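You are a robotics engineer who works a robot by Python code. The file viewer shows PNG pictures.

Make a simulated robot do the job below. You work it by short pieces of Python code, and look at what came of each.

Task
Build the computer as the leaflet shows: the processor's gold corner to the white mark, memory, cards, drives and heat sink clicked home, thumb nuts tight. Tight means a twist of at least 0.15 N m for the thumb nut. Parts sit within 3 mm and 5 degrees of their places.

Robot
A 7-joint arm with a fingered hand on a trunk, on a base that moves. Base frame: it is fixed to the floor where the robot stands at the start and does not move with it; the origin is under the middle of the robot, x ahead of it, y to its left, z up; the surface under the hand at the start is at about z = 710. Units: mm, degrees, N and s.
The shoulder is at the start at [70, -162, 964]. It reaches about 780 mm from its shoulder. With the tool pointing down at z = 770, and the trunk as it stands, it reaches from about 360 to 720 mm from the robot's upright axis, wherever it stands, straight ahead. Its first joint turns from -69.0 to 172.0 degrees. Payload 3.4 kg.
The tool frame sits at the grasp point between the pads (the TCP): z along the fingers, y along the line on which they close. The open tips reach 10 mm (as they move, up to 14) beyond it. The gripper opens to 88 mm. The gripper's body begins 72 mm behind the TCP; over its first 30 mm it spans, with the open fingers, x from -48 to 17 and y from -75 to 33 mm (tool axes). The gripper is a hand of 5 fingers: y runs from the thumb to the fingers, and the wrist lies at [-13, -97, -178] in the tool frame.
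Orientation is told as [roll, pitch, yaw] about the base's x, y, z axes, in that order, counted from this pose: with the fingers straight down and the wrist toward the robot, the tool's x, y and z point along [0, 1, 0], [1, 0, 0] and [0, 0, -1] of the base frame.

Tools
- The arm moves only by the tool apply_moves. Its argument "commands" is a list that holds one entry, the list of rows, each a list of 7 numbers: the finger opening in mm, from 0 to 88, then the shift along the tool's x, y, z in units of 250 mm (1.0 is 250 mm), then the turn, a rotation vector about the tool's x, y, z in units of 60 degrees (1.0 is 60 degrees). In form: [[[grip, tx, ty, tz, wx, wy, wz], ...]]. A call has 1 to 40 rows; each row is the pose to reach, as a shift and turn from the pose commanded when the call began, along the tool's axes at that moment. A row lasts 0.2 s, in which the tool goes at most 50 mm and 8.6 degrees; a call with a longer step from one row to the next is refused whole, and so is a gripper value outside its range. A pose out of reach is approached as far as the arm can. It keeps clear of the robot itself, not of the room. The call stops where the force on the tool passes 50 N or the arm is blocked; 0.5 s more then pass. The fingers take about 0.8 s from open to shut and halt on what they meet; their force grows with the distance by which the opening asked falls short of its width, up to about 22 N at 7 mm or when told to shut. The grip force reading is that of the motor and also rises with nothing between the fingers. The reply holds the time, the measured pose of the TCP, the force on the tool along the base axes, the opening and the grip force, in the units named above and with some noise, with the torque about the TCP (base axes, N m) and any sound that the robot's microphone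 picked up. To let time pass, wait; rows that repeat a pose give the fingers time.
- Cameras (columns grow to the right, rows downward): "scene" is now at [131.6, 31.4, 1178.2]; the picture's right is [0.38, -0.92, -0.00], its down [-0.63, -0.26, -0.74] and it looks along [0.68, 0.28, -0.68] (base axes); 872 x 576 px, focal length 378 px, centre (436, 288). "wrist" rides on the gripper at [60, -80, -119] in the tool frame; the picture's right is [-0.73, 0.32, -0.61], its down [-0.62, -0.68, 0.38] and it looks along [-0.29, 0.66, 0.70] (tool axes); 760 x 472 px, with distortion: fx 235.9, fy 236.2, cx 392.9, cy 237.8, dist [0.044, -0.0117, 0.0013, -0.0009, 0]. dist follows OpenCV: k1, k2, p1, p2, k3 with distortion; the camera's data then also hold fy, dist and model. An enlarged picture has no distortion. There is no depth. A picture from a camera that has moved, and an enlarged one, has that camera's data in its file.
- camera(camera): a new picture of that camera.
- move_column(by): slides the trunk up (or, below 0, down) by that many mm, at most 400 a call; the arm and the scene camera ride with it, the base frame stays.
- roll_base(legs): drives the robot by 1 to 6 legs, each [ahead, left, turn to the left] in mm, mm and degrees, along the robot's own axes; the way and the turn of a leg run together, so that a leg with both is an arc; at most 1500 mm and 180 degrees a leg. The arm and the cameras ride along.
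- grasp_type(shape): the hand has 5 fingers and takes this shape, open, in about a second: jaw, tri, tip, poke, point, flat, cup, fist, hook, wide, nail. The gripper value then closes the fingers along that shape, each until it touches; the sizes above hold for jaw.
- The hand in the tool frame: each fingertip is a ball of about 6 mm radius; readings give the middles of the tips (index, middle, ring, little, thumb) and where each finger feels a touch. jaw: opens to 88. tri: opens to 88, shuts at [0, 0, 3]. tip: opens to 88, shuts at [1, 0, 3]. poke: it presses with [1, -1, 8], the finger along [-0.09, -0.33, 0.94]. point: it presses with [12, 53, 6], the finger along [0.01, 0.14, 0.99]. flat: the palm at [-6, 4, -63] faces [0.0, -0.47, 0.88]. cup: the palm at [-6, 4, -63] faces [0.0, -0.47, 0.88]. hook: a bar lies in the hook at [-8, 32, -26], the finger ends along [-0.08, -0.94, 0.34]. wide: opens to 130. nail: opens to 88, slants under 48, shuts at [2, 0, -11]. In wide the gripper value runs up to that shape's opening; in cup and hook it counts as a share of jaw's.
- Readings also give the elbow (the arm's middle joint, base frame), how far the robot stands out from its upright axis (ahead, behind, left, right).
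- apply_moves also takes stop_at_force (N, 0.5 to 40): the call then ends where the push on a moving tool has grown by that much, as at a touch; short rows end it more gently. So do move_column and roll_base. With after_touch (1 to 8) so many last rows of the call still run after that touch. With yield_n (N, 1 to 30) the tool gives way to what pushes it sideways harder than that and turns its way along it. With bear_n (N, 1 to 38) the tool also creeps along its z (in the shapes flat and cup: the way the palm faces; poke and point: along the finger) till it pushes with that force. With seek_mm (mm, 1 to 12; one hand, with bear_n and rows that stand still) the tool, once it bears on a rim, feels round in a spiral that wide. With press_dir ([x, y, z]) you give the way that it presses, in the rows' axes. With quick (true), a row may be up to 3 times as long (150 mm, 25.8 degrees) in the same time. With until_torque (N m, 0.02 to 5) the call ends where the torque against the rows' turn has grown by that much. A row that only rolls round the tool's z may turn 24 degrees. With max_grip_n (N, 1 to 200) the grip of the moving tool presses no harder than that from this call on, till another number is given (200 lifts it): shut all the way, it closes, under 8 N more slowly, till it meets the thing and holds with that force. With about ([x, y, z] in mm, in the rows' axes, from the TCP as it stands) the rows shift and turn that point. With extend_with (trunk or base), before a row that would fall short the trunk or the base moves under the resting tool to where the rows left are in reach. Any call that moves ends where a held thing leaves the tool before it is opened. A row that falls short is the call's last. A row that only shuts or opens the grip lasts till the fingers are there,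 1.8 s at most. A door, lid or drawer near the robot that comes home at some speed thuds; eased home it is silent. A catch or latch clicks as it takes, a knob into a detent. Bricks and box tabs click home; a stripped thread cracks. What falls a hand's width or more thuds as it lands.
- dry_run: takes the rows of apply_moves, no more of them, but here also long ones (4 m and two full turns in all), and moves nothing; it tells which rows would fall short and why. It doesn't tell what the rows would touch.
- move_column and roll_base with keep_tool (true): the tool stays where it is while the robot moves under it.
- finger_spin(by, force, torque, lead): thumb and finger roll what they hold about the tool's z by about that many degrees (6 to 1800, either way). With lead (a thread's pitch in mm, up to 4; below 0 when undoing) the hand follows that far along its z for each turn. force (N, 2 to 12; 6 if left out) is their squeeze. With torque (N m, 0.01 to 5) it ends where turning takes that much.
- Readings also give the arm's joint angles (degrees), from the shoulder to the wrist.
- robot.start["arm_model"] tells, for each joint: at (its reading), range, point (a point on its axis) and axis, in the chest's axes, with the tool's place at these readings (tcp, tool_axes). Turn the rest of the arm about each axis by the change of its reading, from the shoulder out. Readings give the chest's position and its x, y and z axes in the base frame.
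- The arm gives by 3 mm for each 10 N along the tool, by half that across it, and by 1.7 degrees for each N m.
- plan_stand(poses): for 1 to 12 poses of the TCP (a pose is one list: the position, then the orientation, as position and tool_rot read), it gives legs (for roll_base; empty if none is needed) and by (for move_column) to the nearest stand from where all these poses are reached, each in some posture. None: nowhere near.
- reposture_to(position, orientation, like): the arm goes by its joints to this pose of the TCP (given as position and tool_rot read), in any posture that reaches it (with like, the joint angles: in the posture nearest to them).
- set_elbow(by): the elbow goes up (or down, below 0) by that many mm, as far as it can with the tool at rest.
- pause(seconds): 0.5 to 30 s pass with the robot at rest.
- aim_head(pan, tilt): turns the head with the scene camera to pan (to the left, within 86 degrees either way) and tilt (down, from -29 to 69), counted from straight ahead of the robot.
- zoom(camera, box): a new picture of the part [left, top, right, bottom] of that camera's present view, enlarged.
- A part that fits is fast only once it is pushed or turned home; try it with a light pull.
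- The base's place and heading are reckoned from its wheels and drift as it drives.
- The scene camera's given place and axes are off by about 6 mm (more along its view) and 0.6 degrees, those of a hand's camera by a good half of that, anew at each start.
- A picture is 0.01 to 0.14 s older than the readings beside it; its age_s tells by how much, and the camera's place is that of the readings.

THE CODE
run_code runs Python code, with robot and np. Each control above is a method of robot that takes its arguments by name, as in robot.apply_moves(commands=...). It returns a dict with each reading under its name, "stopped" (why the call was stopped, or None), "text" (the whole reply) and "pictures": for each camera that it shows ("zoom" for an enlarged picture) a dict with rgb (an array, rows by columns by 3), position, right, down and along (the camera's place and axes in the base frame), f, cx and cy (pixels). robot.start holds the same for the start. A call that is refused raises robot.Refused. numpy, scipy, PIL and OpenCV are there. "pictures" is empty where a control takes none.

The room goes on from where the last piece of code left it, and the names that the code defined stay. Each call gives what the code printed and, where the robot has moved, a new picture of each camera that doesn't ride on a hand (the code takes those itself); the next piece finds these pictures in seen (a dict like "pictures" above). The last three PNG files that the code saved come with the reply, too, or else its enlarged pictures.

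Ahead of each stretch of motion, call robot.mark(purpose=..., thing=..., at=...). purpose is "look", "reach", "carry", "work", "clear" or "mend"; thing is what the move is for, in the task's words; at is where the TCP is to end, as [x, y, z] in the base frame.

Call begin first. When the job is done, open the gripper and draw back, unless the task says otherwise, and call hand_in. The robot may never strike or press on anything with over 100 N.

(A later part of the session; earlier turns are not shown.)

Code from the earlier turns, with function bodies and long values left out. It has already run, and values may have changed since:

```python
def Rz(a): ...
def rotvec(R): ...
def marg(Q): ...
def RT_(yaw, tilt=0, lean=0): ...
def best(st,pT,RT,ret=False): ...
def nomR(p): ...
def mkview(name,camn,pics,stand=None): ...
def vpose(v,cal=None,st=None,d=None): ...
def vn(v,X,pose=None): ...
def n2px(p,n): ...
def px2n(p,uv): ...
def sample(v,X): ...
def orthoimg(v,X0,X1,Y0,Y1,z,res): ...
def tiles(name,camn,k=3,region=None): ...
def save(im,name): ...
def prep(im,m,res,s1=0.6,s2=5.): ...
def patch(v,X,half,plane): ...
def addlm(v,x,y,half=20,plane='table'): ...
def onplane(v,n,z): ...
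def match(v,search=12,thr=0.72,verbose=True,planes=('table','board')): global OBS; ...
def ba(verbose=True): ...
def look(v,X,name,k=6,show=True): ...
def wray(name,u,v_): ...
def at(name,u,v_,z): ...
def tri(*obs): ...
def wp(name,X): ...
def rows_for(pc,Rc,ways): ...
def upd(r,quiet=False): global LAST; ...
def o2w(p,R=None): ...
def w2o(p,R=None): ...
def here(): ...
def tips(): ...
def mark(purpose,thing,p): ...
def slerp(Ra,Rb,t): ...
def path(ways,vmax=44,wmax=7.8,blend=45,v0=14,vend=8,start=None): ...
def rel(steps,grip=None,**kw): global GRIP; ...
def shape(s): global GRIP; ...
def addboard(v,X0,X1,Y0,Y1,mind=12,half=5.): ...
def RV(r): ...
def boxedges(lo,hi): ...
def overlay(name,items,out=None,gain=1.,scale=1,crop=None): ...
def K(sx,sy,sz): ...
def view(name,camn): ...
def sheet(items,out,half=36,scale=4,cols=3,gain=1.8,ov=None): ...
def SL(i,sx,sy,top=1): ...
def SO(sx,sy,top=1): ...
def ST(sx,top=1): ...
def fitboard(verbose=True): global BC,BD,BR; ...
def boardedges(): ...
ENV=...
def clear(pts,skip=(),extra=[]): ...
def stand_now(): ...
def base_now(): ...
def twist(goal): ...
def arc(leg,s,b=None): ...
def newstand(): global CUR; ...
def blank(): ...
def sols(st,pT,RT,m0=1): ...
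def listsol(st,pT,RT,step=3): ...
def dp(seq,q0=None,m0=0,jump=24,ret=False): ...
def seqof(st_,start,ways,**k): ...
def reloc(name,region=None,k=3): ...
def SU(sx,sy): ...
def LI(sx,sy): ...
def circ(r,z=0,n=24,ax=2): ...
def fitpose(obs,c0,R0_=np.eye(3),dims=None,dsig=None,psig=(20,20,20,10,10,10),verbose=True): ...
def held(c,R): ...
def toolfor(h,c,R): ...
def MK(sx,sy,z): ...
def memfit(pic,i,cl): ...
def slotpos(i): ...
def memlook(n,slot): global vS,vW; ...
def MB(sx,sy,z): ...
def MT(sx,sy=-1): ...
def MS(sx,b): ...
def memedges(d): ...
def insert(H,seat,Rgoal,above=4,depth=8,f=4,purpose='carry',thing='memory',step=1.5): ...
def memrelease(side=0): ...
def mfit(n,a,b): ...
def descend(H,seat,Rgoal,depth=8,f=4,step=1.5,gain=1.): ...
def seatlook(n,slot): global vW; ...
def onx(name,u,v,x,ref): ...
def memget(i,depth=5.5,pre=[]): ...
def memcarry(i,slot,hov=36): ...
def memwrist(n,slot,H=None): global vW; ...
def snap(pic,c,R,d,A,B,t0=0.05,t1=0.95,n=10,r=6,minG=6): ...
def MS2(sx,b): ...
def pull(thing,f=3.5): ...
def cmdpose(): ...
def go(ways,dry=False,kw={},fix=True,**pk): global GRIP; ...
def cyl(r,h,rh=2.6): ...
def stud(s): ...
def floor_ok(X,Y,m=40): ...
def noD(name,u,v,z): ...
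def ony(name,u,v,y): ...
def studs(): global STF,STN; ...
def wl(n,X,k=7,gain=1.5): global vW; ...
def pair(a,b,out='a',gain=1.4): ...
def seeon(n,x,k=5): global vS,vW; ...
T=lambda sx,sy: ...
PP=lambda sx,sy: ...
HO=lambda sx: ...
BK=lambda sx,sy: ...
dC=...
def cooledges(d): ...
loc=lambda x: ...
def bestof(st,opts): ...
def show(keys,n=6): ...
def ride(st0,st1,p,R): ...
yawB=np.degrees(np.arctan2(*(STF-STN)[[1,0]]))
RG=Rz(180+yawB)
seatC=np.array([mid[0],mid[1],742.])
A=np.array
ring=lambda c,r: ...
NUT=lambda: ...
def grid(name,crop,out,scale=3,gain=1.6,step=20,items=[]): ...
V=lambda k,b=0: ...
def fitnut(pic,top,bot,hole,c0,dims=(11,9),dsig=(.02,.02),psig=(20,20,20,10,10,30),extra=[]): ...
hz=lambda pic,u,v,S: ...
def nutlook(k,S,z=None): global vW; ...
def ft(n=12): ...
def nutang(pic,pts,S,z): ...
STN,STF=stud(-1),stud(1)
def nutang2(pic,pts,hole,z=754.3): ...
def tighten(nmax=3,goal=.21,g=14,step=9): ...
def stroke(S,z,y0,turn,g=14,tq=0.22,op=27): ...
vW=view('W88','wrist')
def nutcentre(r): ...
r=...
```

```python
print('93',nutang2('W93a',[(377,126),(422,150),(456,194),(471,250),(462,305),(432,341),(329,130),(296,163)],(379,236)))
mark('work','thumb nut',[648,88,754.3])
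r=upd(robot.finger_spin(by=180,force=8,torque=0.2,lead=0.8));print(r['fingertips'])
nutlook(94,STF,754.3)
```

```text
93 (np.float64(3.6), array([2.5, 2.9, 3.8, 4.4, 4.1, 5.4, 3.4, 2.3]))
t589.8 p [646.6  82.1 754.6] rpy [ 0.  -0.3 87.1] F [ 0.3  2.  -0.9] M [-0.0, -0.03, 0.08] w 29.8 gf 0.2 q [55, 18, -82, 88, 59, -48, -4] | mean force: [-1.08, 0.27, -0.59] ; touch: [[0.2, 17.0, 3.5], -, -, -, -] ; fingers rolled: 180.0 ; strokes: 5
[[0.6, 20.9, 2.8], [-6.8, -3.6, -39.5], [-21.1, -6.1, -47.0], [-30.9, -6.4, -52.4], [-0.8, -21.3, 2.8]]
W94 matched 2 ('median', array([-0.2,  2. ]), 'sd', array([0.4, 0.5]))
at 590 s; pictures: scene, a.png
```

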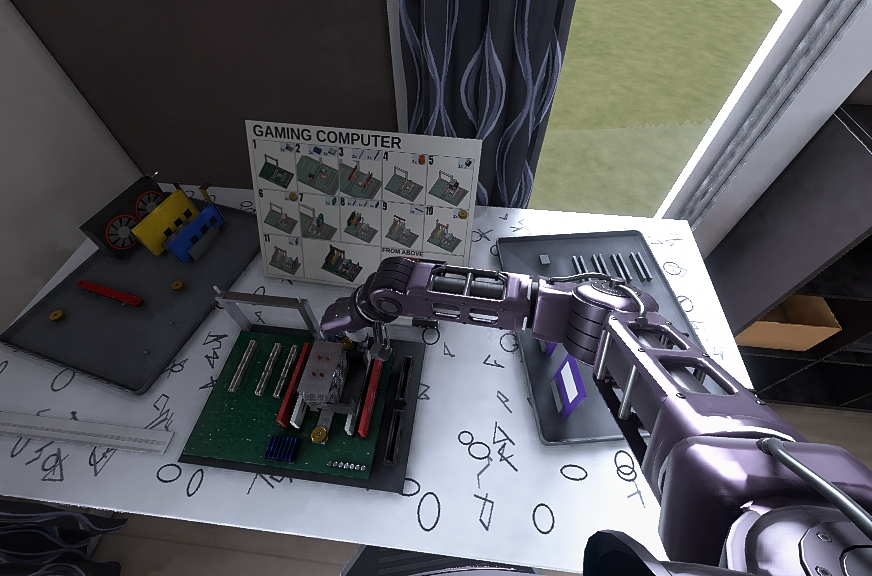

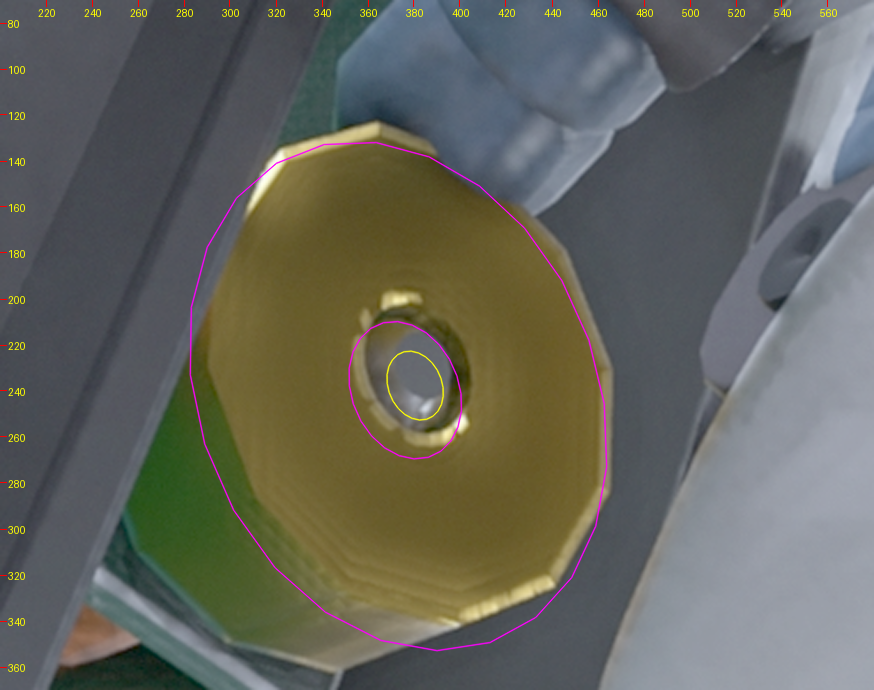

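```python
print('94',nutang2('W94a',[(365,123),(446,178),(466,230),(465,284),(442,325),(400,342),(321,135)],(380,230)))
print(r['text'])
look(vW,STF,'W94c',14,False)
sheet([(n_,STF+[0,0,-.3]) for n_ in ('W83a','W89a','W93a','W94a')]+[(n_,STN+[0,0,-.3]) for n_ in ('W70a','W76a')],'a',half=40,scale=4,gain=1.8)
```

```text
94 (np.float64(3.2), array([1.4, 2.7, 3.5, 3.7, 4.4, 4.1, 2.8]))
time_s: 589.8
position: [569.6, 291.5, 754.6]
tool_rot: [0.0, -0.3, 106.1]
wrist_force: [-0.4, 2.0, -0.9]
mean force: [-1.08, 0.27, -0.59]
wrist_torque: [0.01, -0.03, 0.08]
width: 29.8
finger_force: 0.2
shape: tip
fingertips: [[0.6, 20.9, 2.8], [-6.8, -3.6, -39.5], [-21.1, -6.1, -47.0], [-30.9, -6.4, -52.4], [-0.8, -21.3, 2.8]]
touch: [[0.2, 17.0, 3.5], -, -, -, -]
joint angles: [54.9, 18.2, -82.0, 88.5, 59.1, -48.2, -3.7]
elbow: [644.5, -58.5, 969.5]
trunk travel left (down, up): [-626.0, 314.0]
robot x, y, heading: [248.2, -45.7, 33.7]
stands out: [508.0, 261.0, 261.0, 295.0]
chest position: [251.2, -43.9, 1141.4]
chest axes: [[0.8285, 0.5599, -0.001], [-0.5599, 0.8285, 0.0006], [0.0012, 0.0001, 1.0]]
head pan, tilt: [-8.1, 54.0]
fingers rolled: 180.0
strokes: 5
at 590 s; pictures: a.png
```

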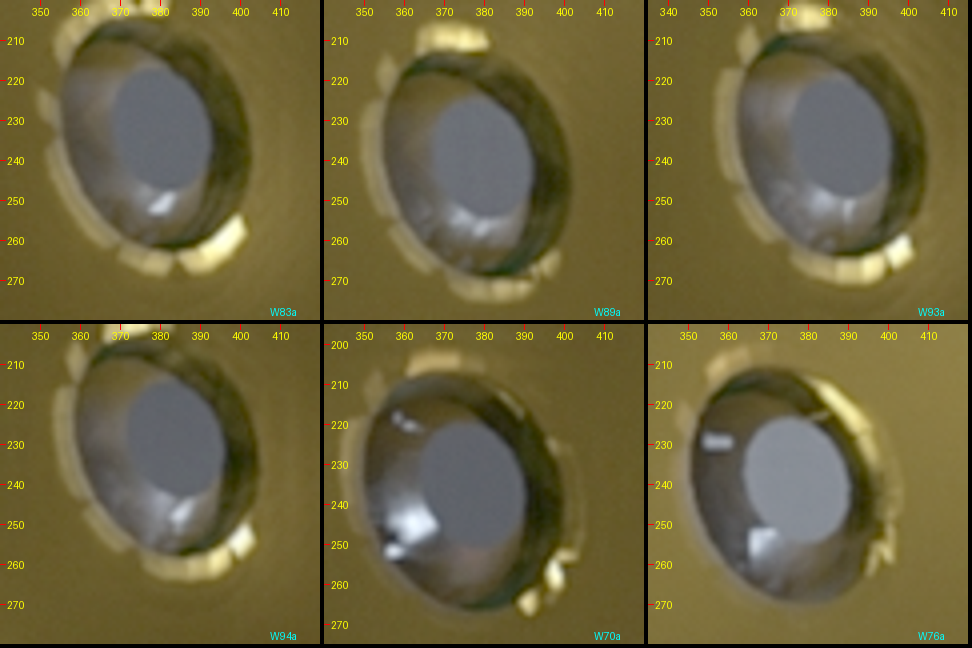

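```python
overlay('S80fan',[],'a',1.3);overlay('S58fan',[],'b',1.3);overlay('S19fan',[],'c',1.3)
```

```text
at 590 s; pictures: a.png, b.png, c.png
```

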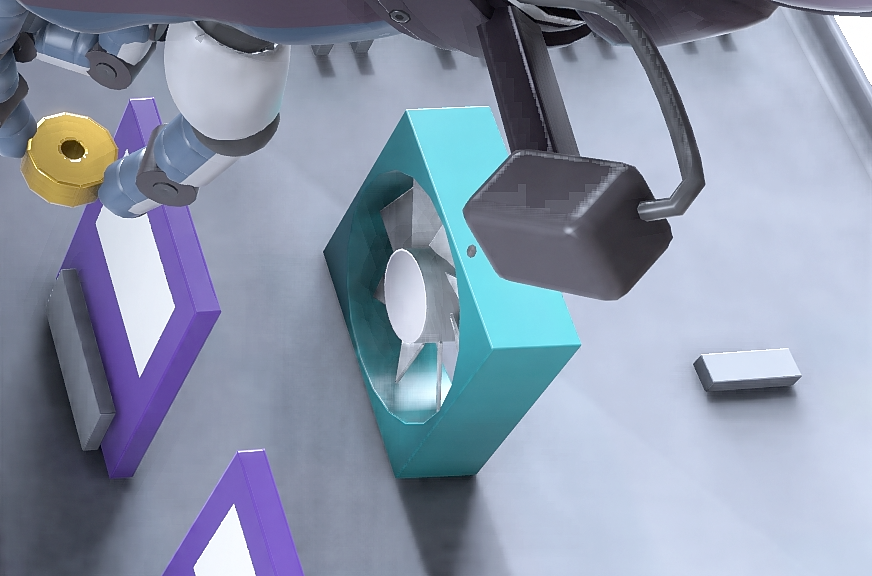

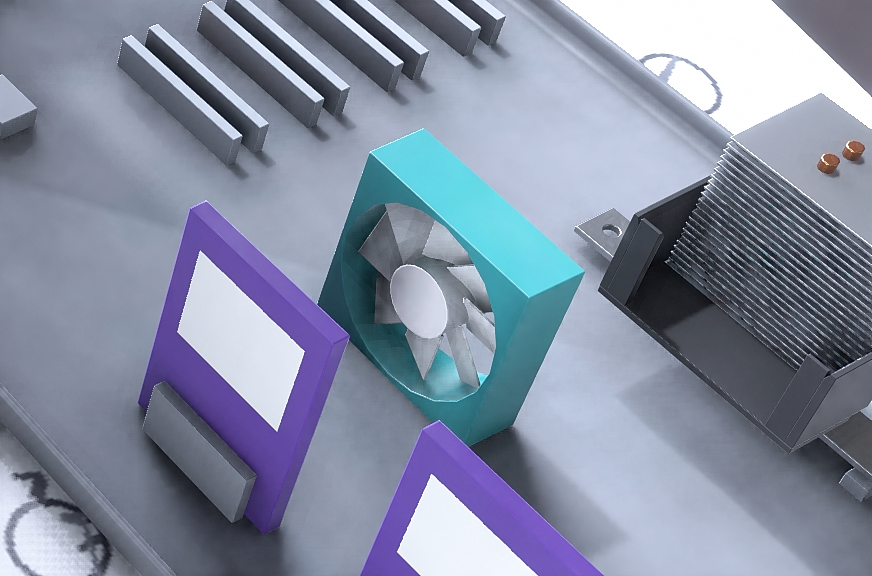

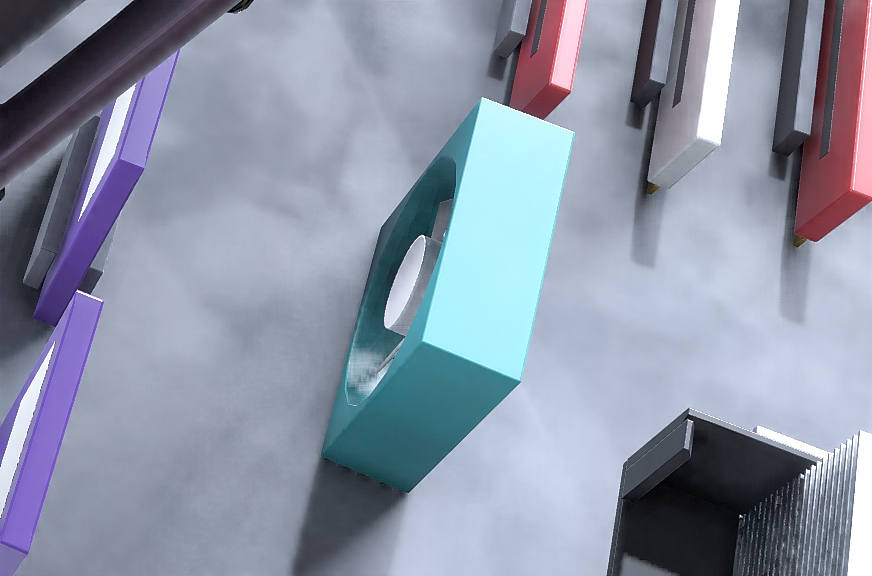

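```python
BX=lambda sx,sy,t:(lambda d:np.array([sx*d[0],sy*d[1],t*d[2]]))
obs=[('S80fan',406,110,BX(1,1,1)),('S80fan',492,349,BX(-1,1,1)),('S80fan',581,345,BX(-1,-1,1)),('S80fan',324,252,BX(1,1,0)),('S80fan',399,479,BX(-1,1,0)),('S80fan',476,476,BX(-1,-1,0)),
('S58fan',370,152,BX(1,1,1)),('S58fan',423,128,BX(1,-1,1)),('S58fan',529,297,BX(-1,1,1)),('S58fan',585,271,BX(-1,-1,1)),('S58fan',512,427,BX(-1,-1,0)),
('S19fan',482,97,BX(1,1,1)),('S19fan',575,131,BX(1,-1,1)),('S19fan',422,342,BX(-1,1,1)),('S19fan',521,381,BX(-1,-1,1)),('S19fan',322,457,BX(-1,1,0)),('S19fan',409,493,BX(-1,-1,0))]
cF,RF,dF=fitpose(obs,[737,-356,714],Rz(11),dims=[40,12.5,80],dsig=[2,2,3],psig=(20,20,5,1,1,10))
fanE=lambda d:boxedges([-d[0],-d[1],0],[d[0],d[1],d[2]])
def holdE(): 
    return boxedges([-43.5,22,24],[43.5,51,64])
overlay('S80cool',[(seatC,RG,cooledges(dC)),(seatC,RG,holdE())],'a',1.6)
overlay('S61c',[],'b',1.8)
st=stand_now();pf=cF+[0,0,dF[2]-5.5]
for tilt in (-12,-6,0,6,12): print(tilt,[round(best(st,p,RT_(y,tilt))) for p,y in [(pf,101.3),(pf+[0,0,110],101.3),(A([570,52,842.]),90),(A([570,52,915.]),90)]])
```

```text
c [ 736.1 -357.3  714.8] rot [-0.37, -0.07, -1.21] dims [39.8 12.1 80.4] sd [0.46, 0.31, 0.8, 0.23, 0.32, 0.21, 0.16, 0.12, 0.77] res [0.5 0.2 0.5 0.6 2.  0.6 0.4 0.3 0.8 0.2 1.5 0.6 0.6 0.5 0.6 0.3 0.8]
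-12 [31, 19, 21, 16]
-6 [25, 17, 24, 19]
0 [21, 14, 27, 22]
6 [16, 10, 31, 26]
12 [10, 5, 34, 30]
at 590 s; pictures: a.png, b.png
```

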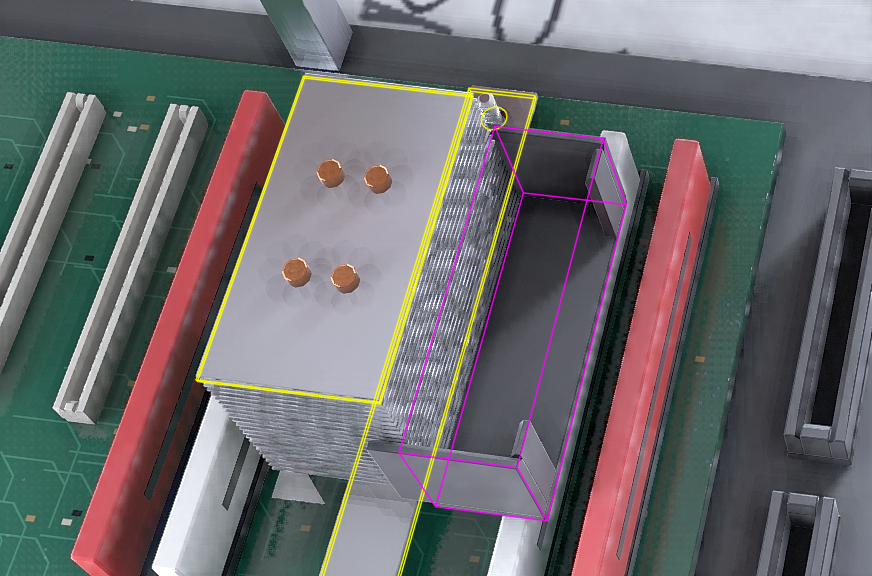

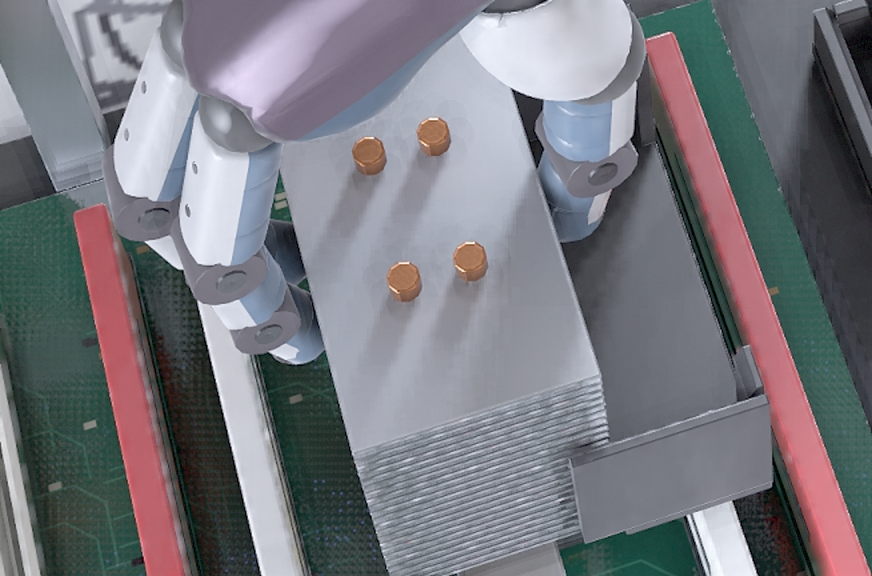

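```python
yF=np.degrees(rotvec(RF))[2];RF=Rz(yF);ENV['fan']=([cF[0],cF[1],713],yF,[80,25,82])
pf=cF+[0,0,dF[2]-5.];Rf=RT_(yF+90,-2);p0,R_=here()
ways=[(A([648,86,775.]),RT_(92),32),(A([652,84,850.]),RT_(92),34),(A([700,-150,872.]),RT_(97),40),(pf+[0,0,65],Rf,46),(pf+[0,0,24],Rf,46)]
print(clear(path(ways,blend=25,v0=8)))
mark('reach','fan',pf)
go(ways,blend=25,v0=8)
shape('tri')
vW=tiles('W95','wrist',3,(0,0,500,472));match(vW,search=4);_=ba(False);look(vW,cF+[0,0,55],'W95a',2.5,False);overlay('W95a',[(cF,RF,fanE(dF))],'a',1.3)
```

```text
{'cooler': (16, 3), 'holder': (18, 6), 'rail': (21, 10), 'postR': (21, 15), 's3': (13, 12), 's4': (30, 12), 's2': (21, 11), 's1': (39, 11), 'fan': (23, 11)}
t593.6 p [ 735.4 -357.6  814.8] rpy [-2.  -0.2 99.8] F [ 0.1 -0.  -0.5] M [-0.01, -0.01, 0.0] w 44.8 gf 0.2 q [49, 71, -65, 80, 119, -68, -91] | joints allow a turn about the tool's z of: [50.0, -20.0]
t594.5 p [ 736.5 -356.6  814.3] rpy [-2.  -0.1 99.8] F [-0.2 -0.2  0.7] M [-0.01, 0.0, 0.02] w 81.7 gf 0.1 q [49, 71, -65, 80, 119, -68, -91] | 
[[6.9, 49.2, 2.8], [-8.3, 45.5, 3.9], [-21.1, -6.1, -47.0], [-30.9, -6.4, -52.4], [-1.0, -48.9, 1.3]]
W95 matched 8 ('median', array([-0.6,  0.6]), 'sd', array([0.8, 0.3]))
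at 595 s; pictures: scene, a.png
```

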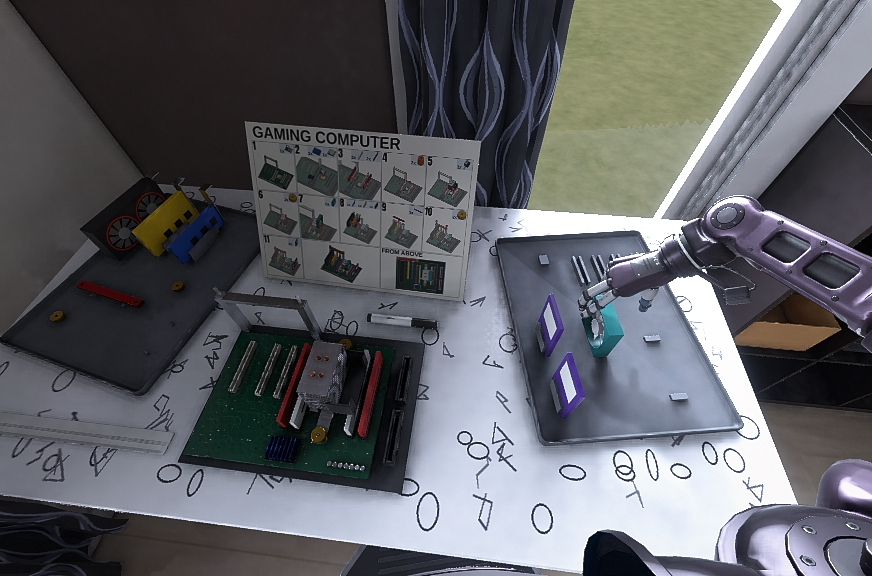

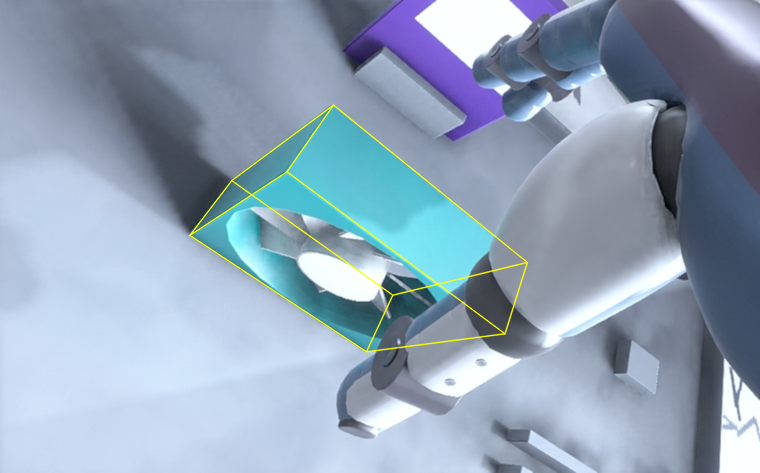

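```python
mark('reach','fan',pf)
go([(pf+[0,0,12],Rf,48),(pf+[0,0,.5],Rf,38)],vend=4,v0=6,vmax=8,blend=2)
r=rel([[0,0,0]],grip=0,max_grip_n=11);print(r['fingertips'],[np.round(RF.T@(t-cF),1) for t in tips()[[0,1,4]]])
HF=held(cF,RF);print(HF[0])
vW=view('W96','wrist');look(vW,cF+[0,0,55],'W96a',2.5,False);overlay('W96a',[(cF,RF,fanE(dF))],'a',1.3)
```

```text
t596.3 p [ 737.  -358.   790.1] rpy [-2.  -0.1 99.7] F [ 1.1 -0.7  0.3] M [0.0, 0.01, -0.02] w 37.5 gf 0.1 q [47, 69, -65, 76, 119, -67, -94] | joints allow a turn about the tool's z of: [50.0, -100.0]
t597.6 p [ 737.2 -358.1  789.8] rpy [-2.  -0.1 99.7] F [-0.1  0.  -0.5] M [-0.02, 0.01, 0.01] w 21.1 gf 11.0 q [47, 69, -65, 76, 119, -67, -94] | mean force: [-0.15, -0.04, 0.3] ; touch: [[6.7, 11.9, 2.7], [-6.8, 11.6, 3.9], -, -, [0.2, -13.0, 1.9]] ; joints allow a turn about the tool's z of: [50.0, -100.0]
[[7.0, 15.6, 2.7], [-6.0, 16.1, 4.4], [-20.6, -6.7, -47.7], [-31.3, -7.0, -53.2], [-0.3, -16.8, 1.7]] [array([-5.9, 14.7, 72.1]), array([ 7.2, 15.2, 70.8]), array([  1.3, -17.7,  73.3])]
[ 3.6  0.8 74.9]
at 598 s; pictures: scene, a.png
```

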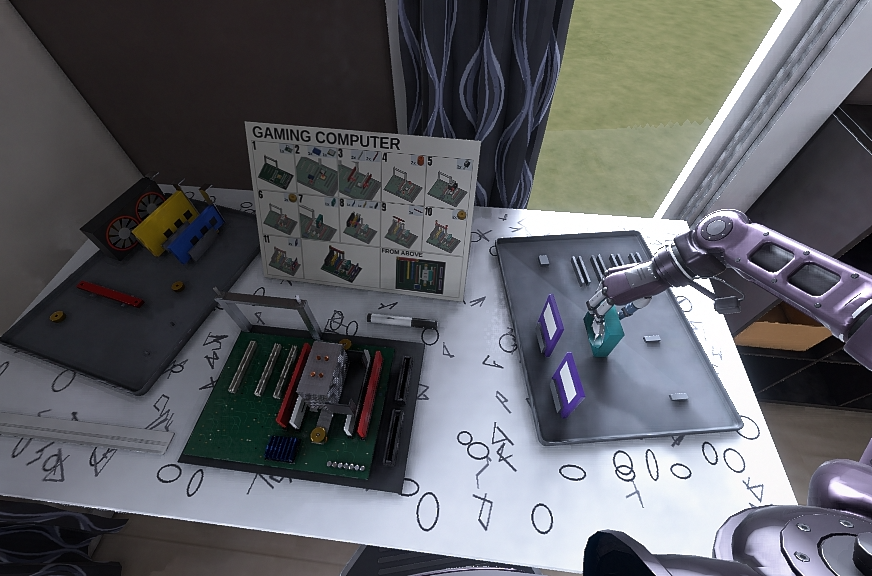

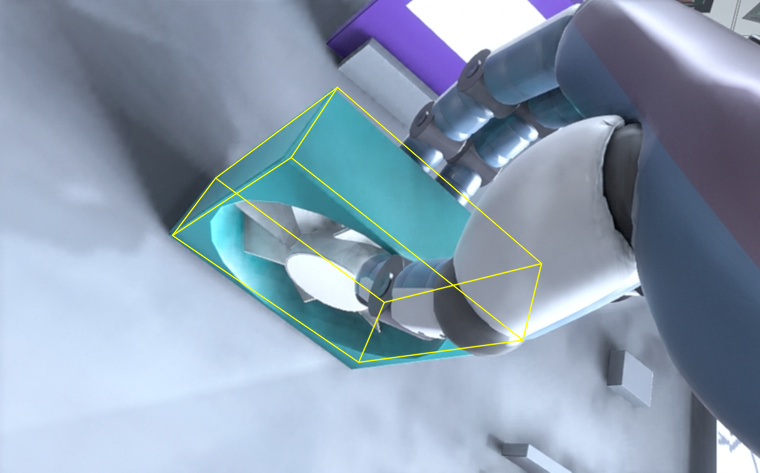

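```python
HF=held(cF+[0,-1.3,0],Rz(yF-2))
RB=Rz(yawB);seatF=seatC+RB@[0,-35.3,26.5]
pt,Rt=toolfor(HF,seatF+[0,-6,48],RB);p0,R_=here()
ex=[(HF[0]+HF[1]@A(x,float),13) for x in ([30,0,8],[-30,0,8],[0,0,8])]
ways=[(p0+[0,0,122],R_),(A([640,-150,915.]),RT_(95,-2)),(pt+[0,-10,25],Rt),(pt,Rt)]
print(clear(path(ways,blend=40,v0=8,vend=5),skip=('fan',),extra=ex))
mark('carry','fan',pt+[0,6,-48])
r=go(ways,blend=40,v0=8,vend=5);print(r['fingertips'])
p,R=here();c1=p+R@HF[0];R1=R@HF[1]
vW=tiles('W97','wrist',3,(0,0,500,472));match(vW,search=4);_=ba(False);look(vW,c1+[-10,0,35],'W97a',2.5,False)
vS=tiles('S97','scene',3,(0,280,560,576));match(vS,search=4);_=ba(False);look(vS,c1+[0,0,25],'S97a',6,False)
E=[(c1,R1,fanE(dF)),(seatC,RG,holdE())];overlay('W97a',E[:1],'a',1.4);overlay('S97a',E[:1],'b',1.4)
```

```text
{'d1': (19, 16), 'd2': (23, 17), 'holder': (6, 18), 'cooler': (6, 16)}
t601.4 p [571.5  47.1 892. ] rpy [-2.  -0.1 92. ] F [-0.2 -0.7 -1.3] M [0.01, -0.03, 0.02] w 20.8 gf 10.5 q [68, 26, -81, 122, 60, -65, 17] | touch: [[7.1, 12.3, 2.8], [-8.1, 12.6, 4.3], -, -, [0.1, -12.6, 1.4]] ; joints allow a turn about the tool's z of: [130.0, -130.0]
[[7.0, 15.6, 2.7], [-6.9, 15.2, 2.9], [-21.5, -4.6, -54.4], [-31.4, -5.5, -59.1], [-0.3, -16.8, 1.7]]
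W97 matched 41 ('median', array([0.5, 0.1]), 'sd', array([0.2, 0.1]))
S97 matched 71 ('median', array([0.5, 0.1]), 'sd', array([0.3, 0.1]))
at 601 s; pictures: scene, a.png, b.png
```

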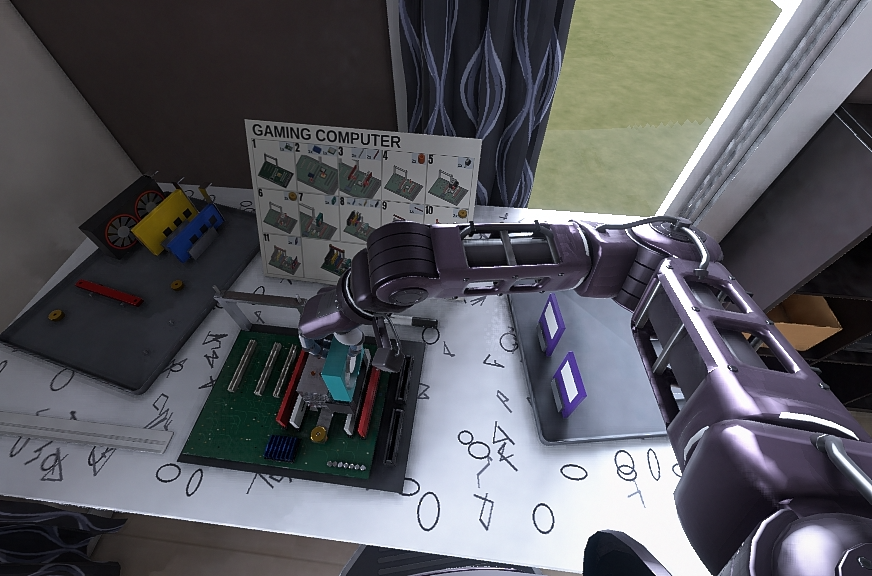

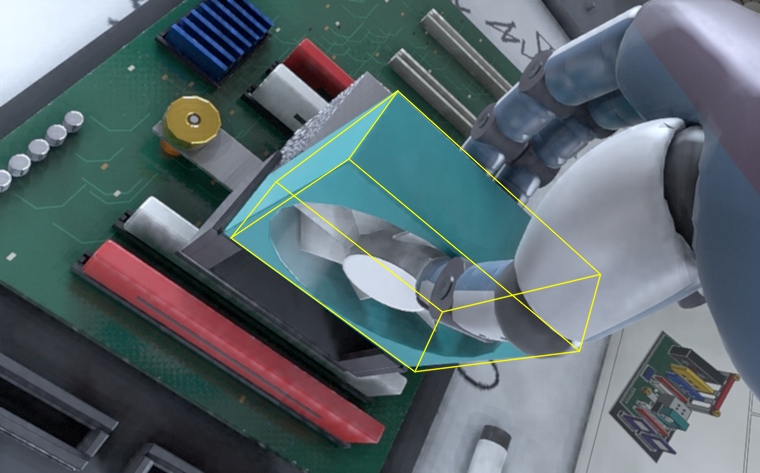

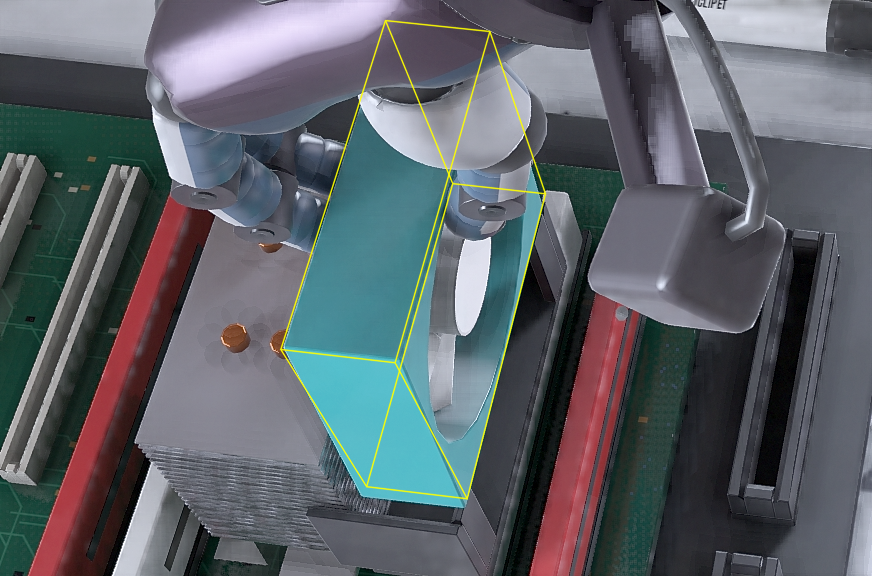

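```python
obs=[('S97a',283,349,BX(-1,1,1)),('S97a',397,362,BX(-1,-1,1)),('S97a',362,495,BX(-1,1,0)),('S97a',464,507,BX(-1,-1,0)),('W97a',396,91,BX(-1,1,1)),('W97a',347,159,BX(-1,-1,1)),('W97a',224,233,BX(-1,-1,0)),('W97a',412,370,BX(1,-1,0))]
c2,R2,d2=fitpose(obs,c1,R1,dims=dF,dsig=[.15,.15,.4])
for pic,a_,b_,kw in [('S97a',BX(-1,1,1),BX(1,1,1),dict(t0=.05,t1=.3)),('S97a',BX(-1,-1,0),BX(1,-1,0),dict(t0=.05,t1=.8)),('S97a',BX(-1,1,0),BX(-1,1,1),{}),('S97a',BX(-1,1,0),BX(-1,-1,0),{}),('W97a',BX(-1,-1,0),BX(1,-1,0),{}),('W97a',BX(-1,1,1),BX(1,1,1),dict(t0=.05,t1=.3)),('W97a',BX(-1,1,0),BX(-1,1,1),dict(t0=.1,t1=.9))]:
    obs+=snap(pic,c2,R2,d2,a_,b_,n=5,r=3,**kw)
c2,R2,d2=fitpose(obs,c2,R2,dims=dF,dsig=[.15,.15,.4])
print('fan foot - seat',c2-seatF,'rot',np.degrees(rotvec(R2@RB.T)))
oc=[('S97a',136,441,T(1,-1)),('W97a',368,71,T(1,-1))]
for a_,b_,kw in [(T(1,-1),T(-1,-1),dict(t0=.05,t1=.6)),(T(1,-1),T(1,1),dict(t0=.05,t1=.9))]: oc+=snap('S97a',seatC,RG,dC,a_,b_,n=5,r=5,**kw)
c3,R3,_=fitpose(oc,seatC,RG,dims=dC,psig=(1,1,.4,.2,.2,.4));print('cooler',c3-seatC,here()[0],cmdpose())
overlay('S97a',[(c2,R2,fanE(d2)),(seatC,RG,holdE()+cooledges(dC))],'b',1.6)
```

```text
c [568.5  46.6 817.2] rot [0.47, 1.36, 0.26] dims [40.4 12.1 80.2] sd [0.36, 0.34, 0.82, 0.24, 0.22, 0.21, 0.23, 0.11, 0.45] res [1.1 1.2 1.3 0.5 1.5 0.5 2.5 0.9]
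c [568.4  46.6 817. ] rot [-0.25, 0.28, 0.09] dims [40.6 12.2 80. ] sd [0.26, 0.22, 0.55, 0.19, 0.17, 0.16, 0.19, 0.07, 0.55] res [1.2 1.1 1.7 1.4 1.9 0.8 0.6 1.7 0.4 0.4 0.6 0.6 0.6 0.1 0.1 0.4 0.4 0.6 0.5 0.2 0.6 1.1 0.  0.  0.1 0.1 0.  0.5 0.5 0.6 1.  0.6 0.1 0.2 0.1 0.1 0.4
 2.4 1.4 0.4 0.4]
fan foot - seat [-1.7 -6.3 48.5] rot [0.2 1.6 0.6]
c [569.6  88.8 742.4] rot [-0.0, 0.03, -0.18] dims [40.  22.  88.1 13.   6.  90.9 76.1 84.9 10. ] sd [0.35, 0.39, 0.49, 0.19, 0.19, 0.29, 0.0, 0.0, 0.0, 0.0, 0.0, 0.0, 0.0, 0.0, 0.0] res [1.7 1.1 0.  0.  0.1 0.1 0.2 0.6 0.9 0.6 1.  0.6]
cooler [-0.6  0.6  0.4] [571.3  47.1 892. ] [570.6  46.9 890.8]
at 601 s; pictures: scene, b.png
```

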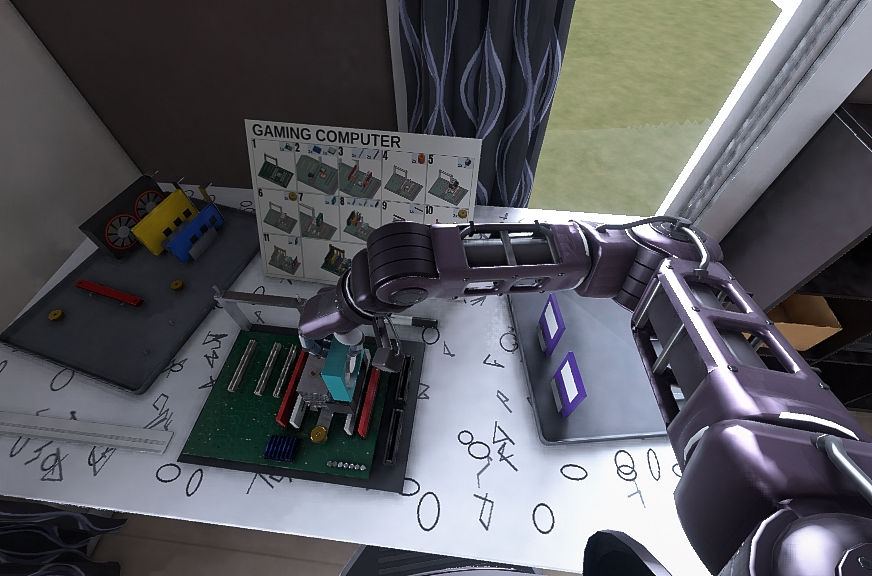

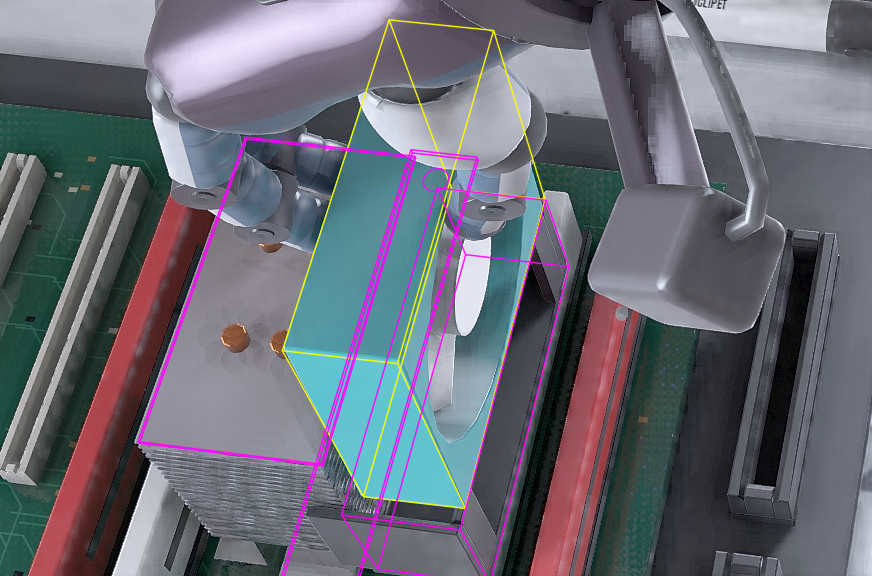

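```python
seatF=A([569.8,53.2,768.8]);HF=held(c2,R2)
pt,Rt=toolfor(HF,seatF,RB);p,R=here();e=pt-p;w=np.degrees(rotvec(Rt@R.T));print(e,w)
mark('carry','fan',pt)
r=rel([[e[0]*.6,e[1]*.6,-1,*(w*.6)],[e[0],e[1],-2.5,*w]]+[[e[0],e[1],-z,*w] for z in list(np.arange(4.5,16,2))+list(np.arange(18,44,3.5))+list(np.arange(45,55,1.5))],stop_at_force=3.5)
p,R=here();c1=p+R@HF[0];R1=R@HF[1];print(c1-seatF,r['fingertips'])
vS=view('S98','scene');look(vS,c1+[0,0,45],'S98a',6,False);overlay('S98a',[],'b',1.5)
vW=view('W98','wrist');look(vW,c1+[-10,0,35],'W98a',2.5,False);overlay('W98a',[(seatF,RB,fanE(d2))],'a',1.5)
```

```text
[ -0.7   6.9 -48.2] [-0.2 -1.6 -0.6]
t606.1 p [569.5  54.2 844.1] rpy [-3.7  0.4 91.4] F [-0.9  1.6  1.2] M [0.03, 0.01, -0.01] w 20.7 gf 10.9 q [63, 24, -84, 119, 52, -62, 17] | touch: [[7.3, 11.4, 2.7], [-6.8, 12.0, 3.1], -, -, [0.0, -13.0, 1.7]] ; joints allow a turn about the tool's z of: [30.0, -140.0] ; stopped in row 21: the force on the tool changed by as much as was asked; the commanded pose now lies on the row's line, as far along as the tool got
[-1.1 -0.1  0.3] [[8.3, 15.6, 2.7], [-6.9, 15.2, 2.9], [-20.8, -4.0, -55.4], [-31.1, -3.8, -59.9], [1.6, -17.4, 1.8]]
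at 606 s; pictures: scene, b.png, a.png
```

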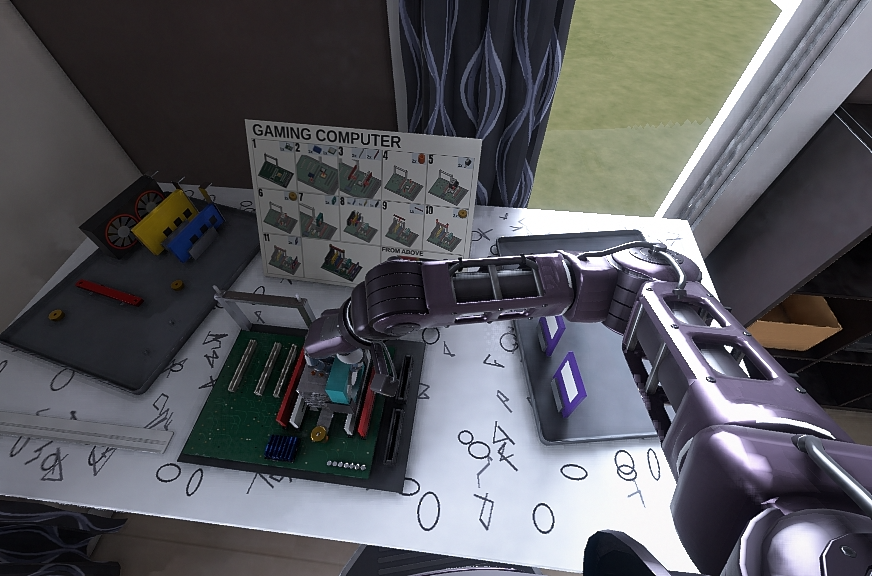

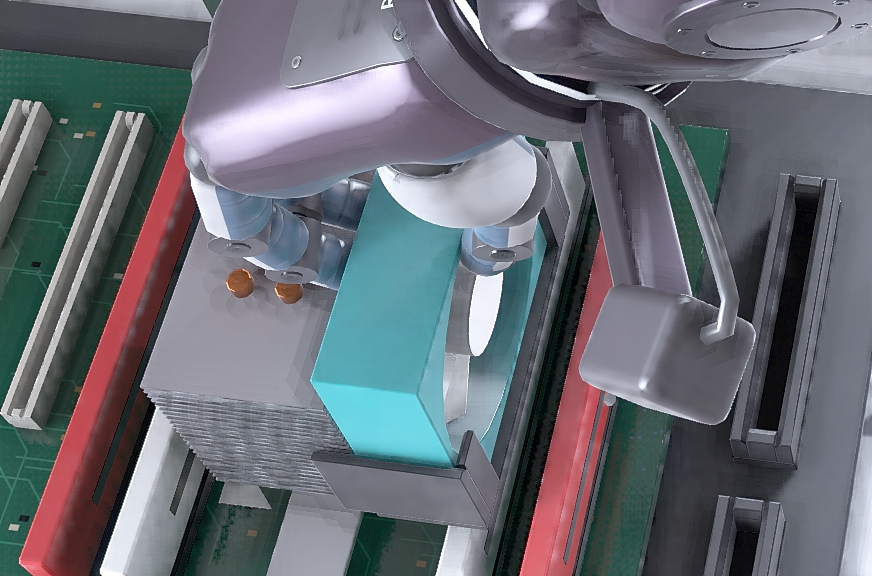

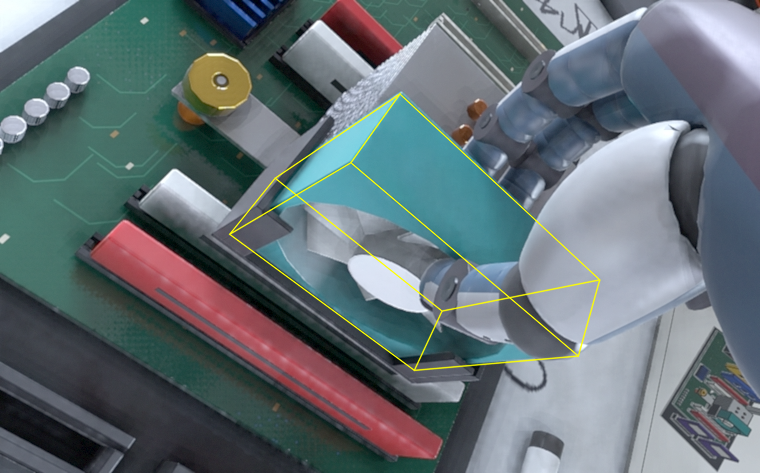

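```python
ENV['fan']=([569.8,53.2,768],0,[80,25,81])
overlay('S58c1',[],'a',1.7);overlay('S48card1',[],'b',1.7);overlay('S48card2',[],'c',1.7)
```

```text
at 606 s; pictures: a.png, b.png, c.png
```

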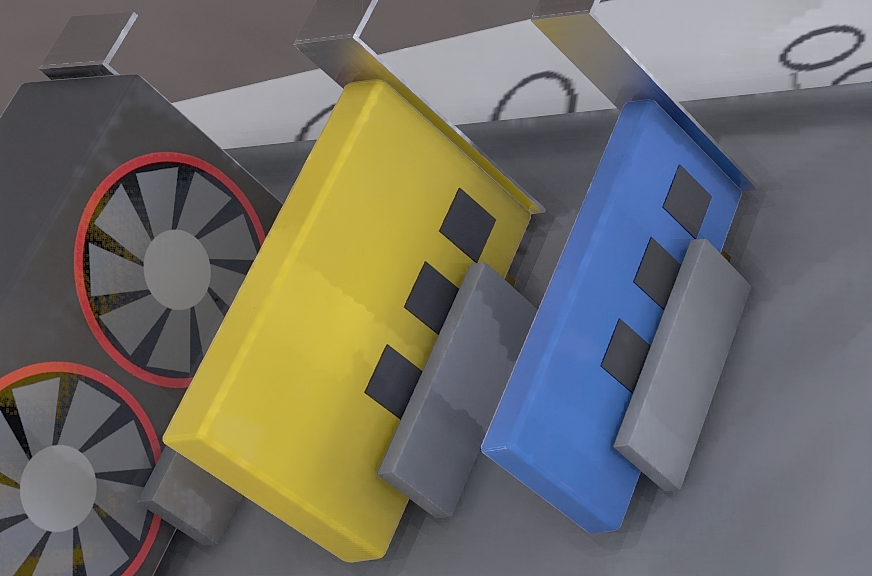

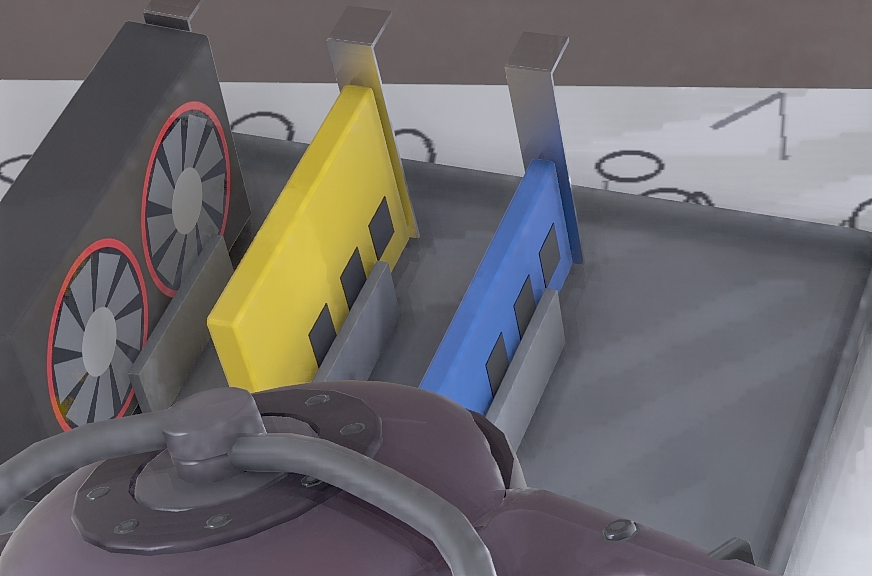

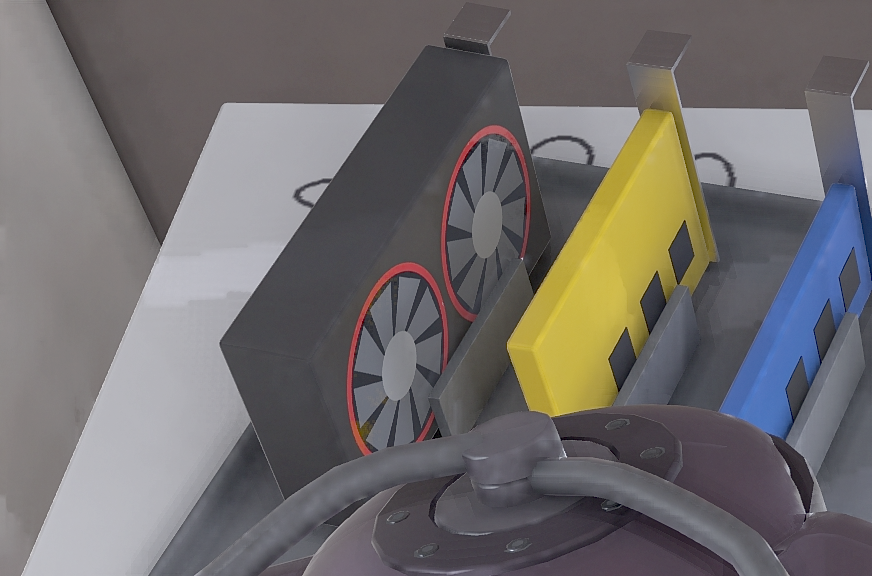

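```python
overlay('S58c2',[],'a',1.7);overlay('S80c1',[],'b',1.7);overlay('S8card1',[],'c',1.7)
```

```text
at 606 s; pictures: a.png, b.png, c.png
```

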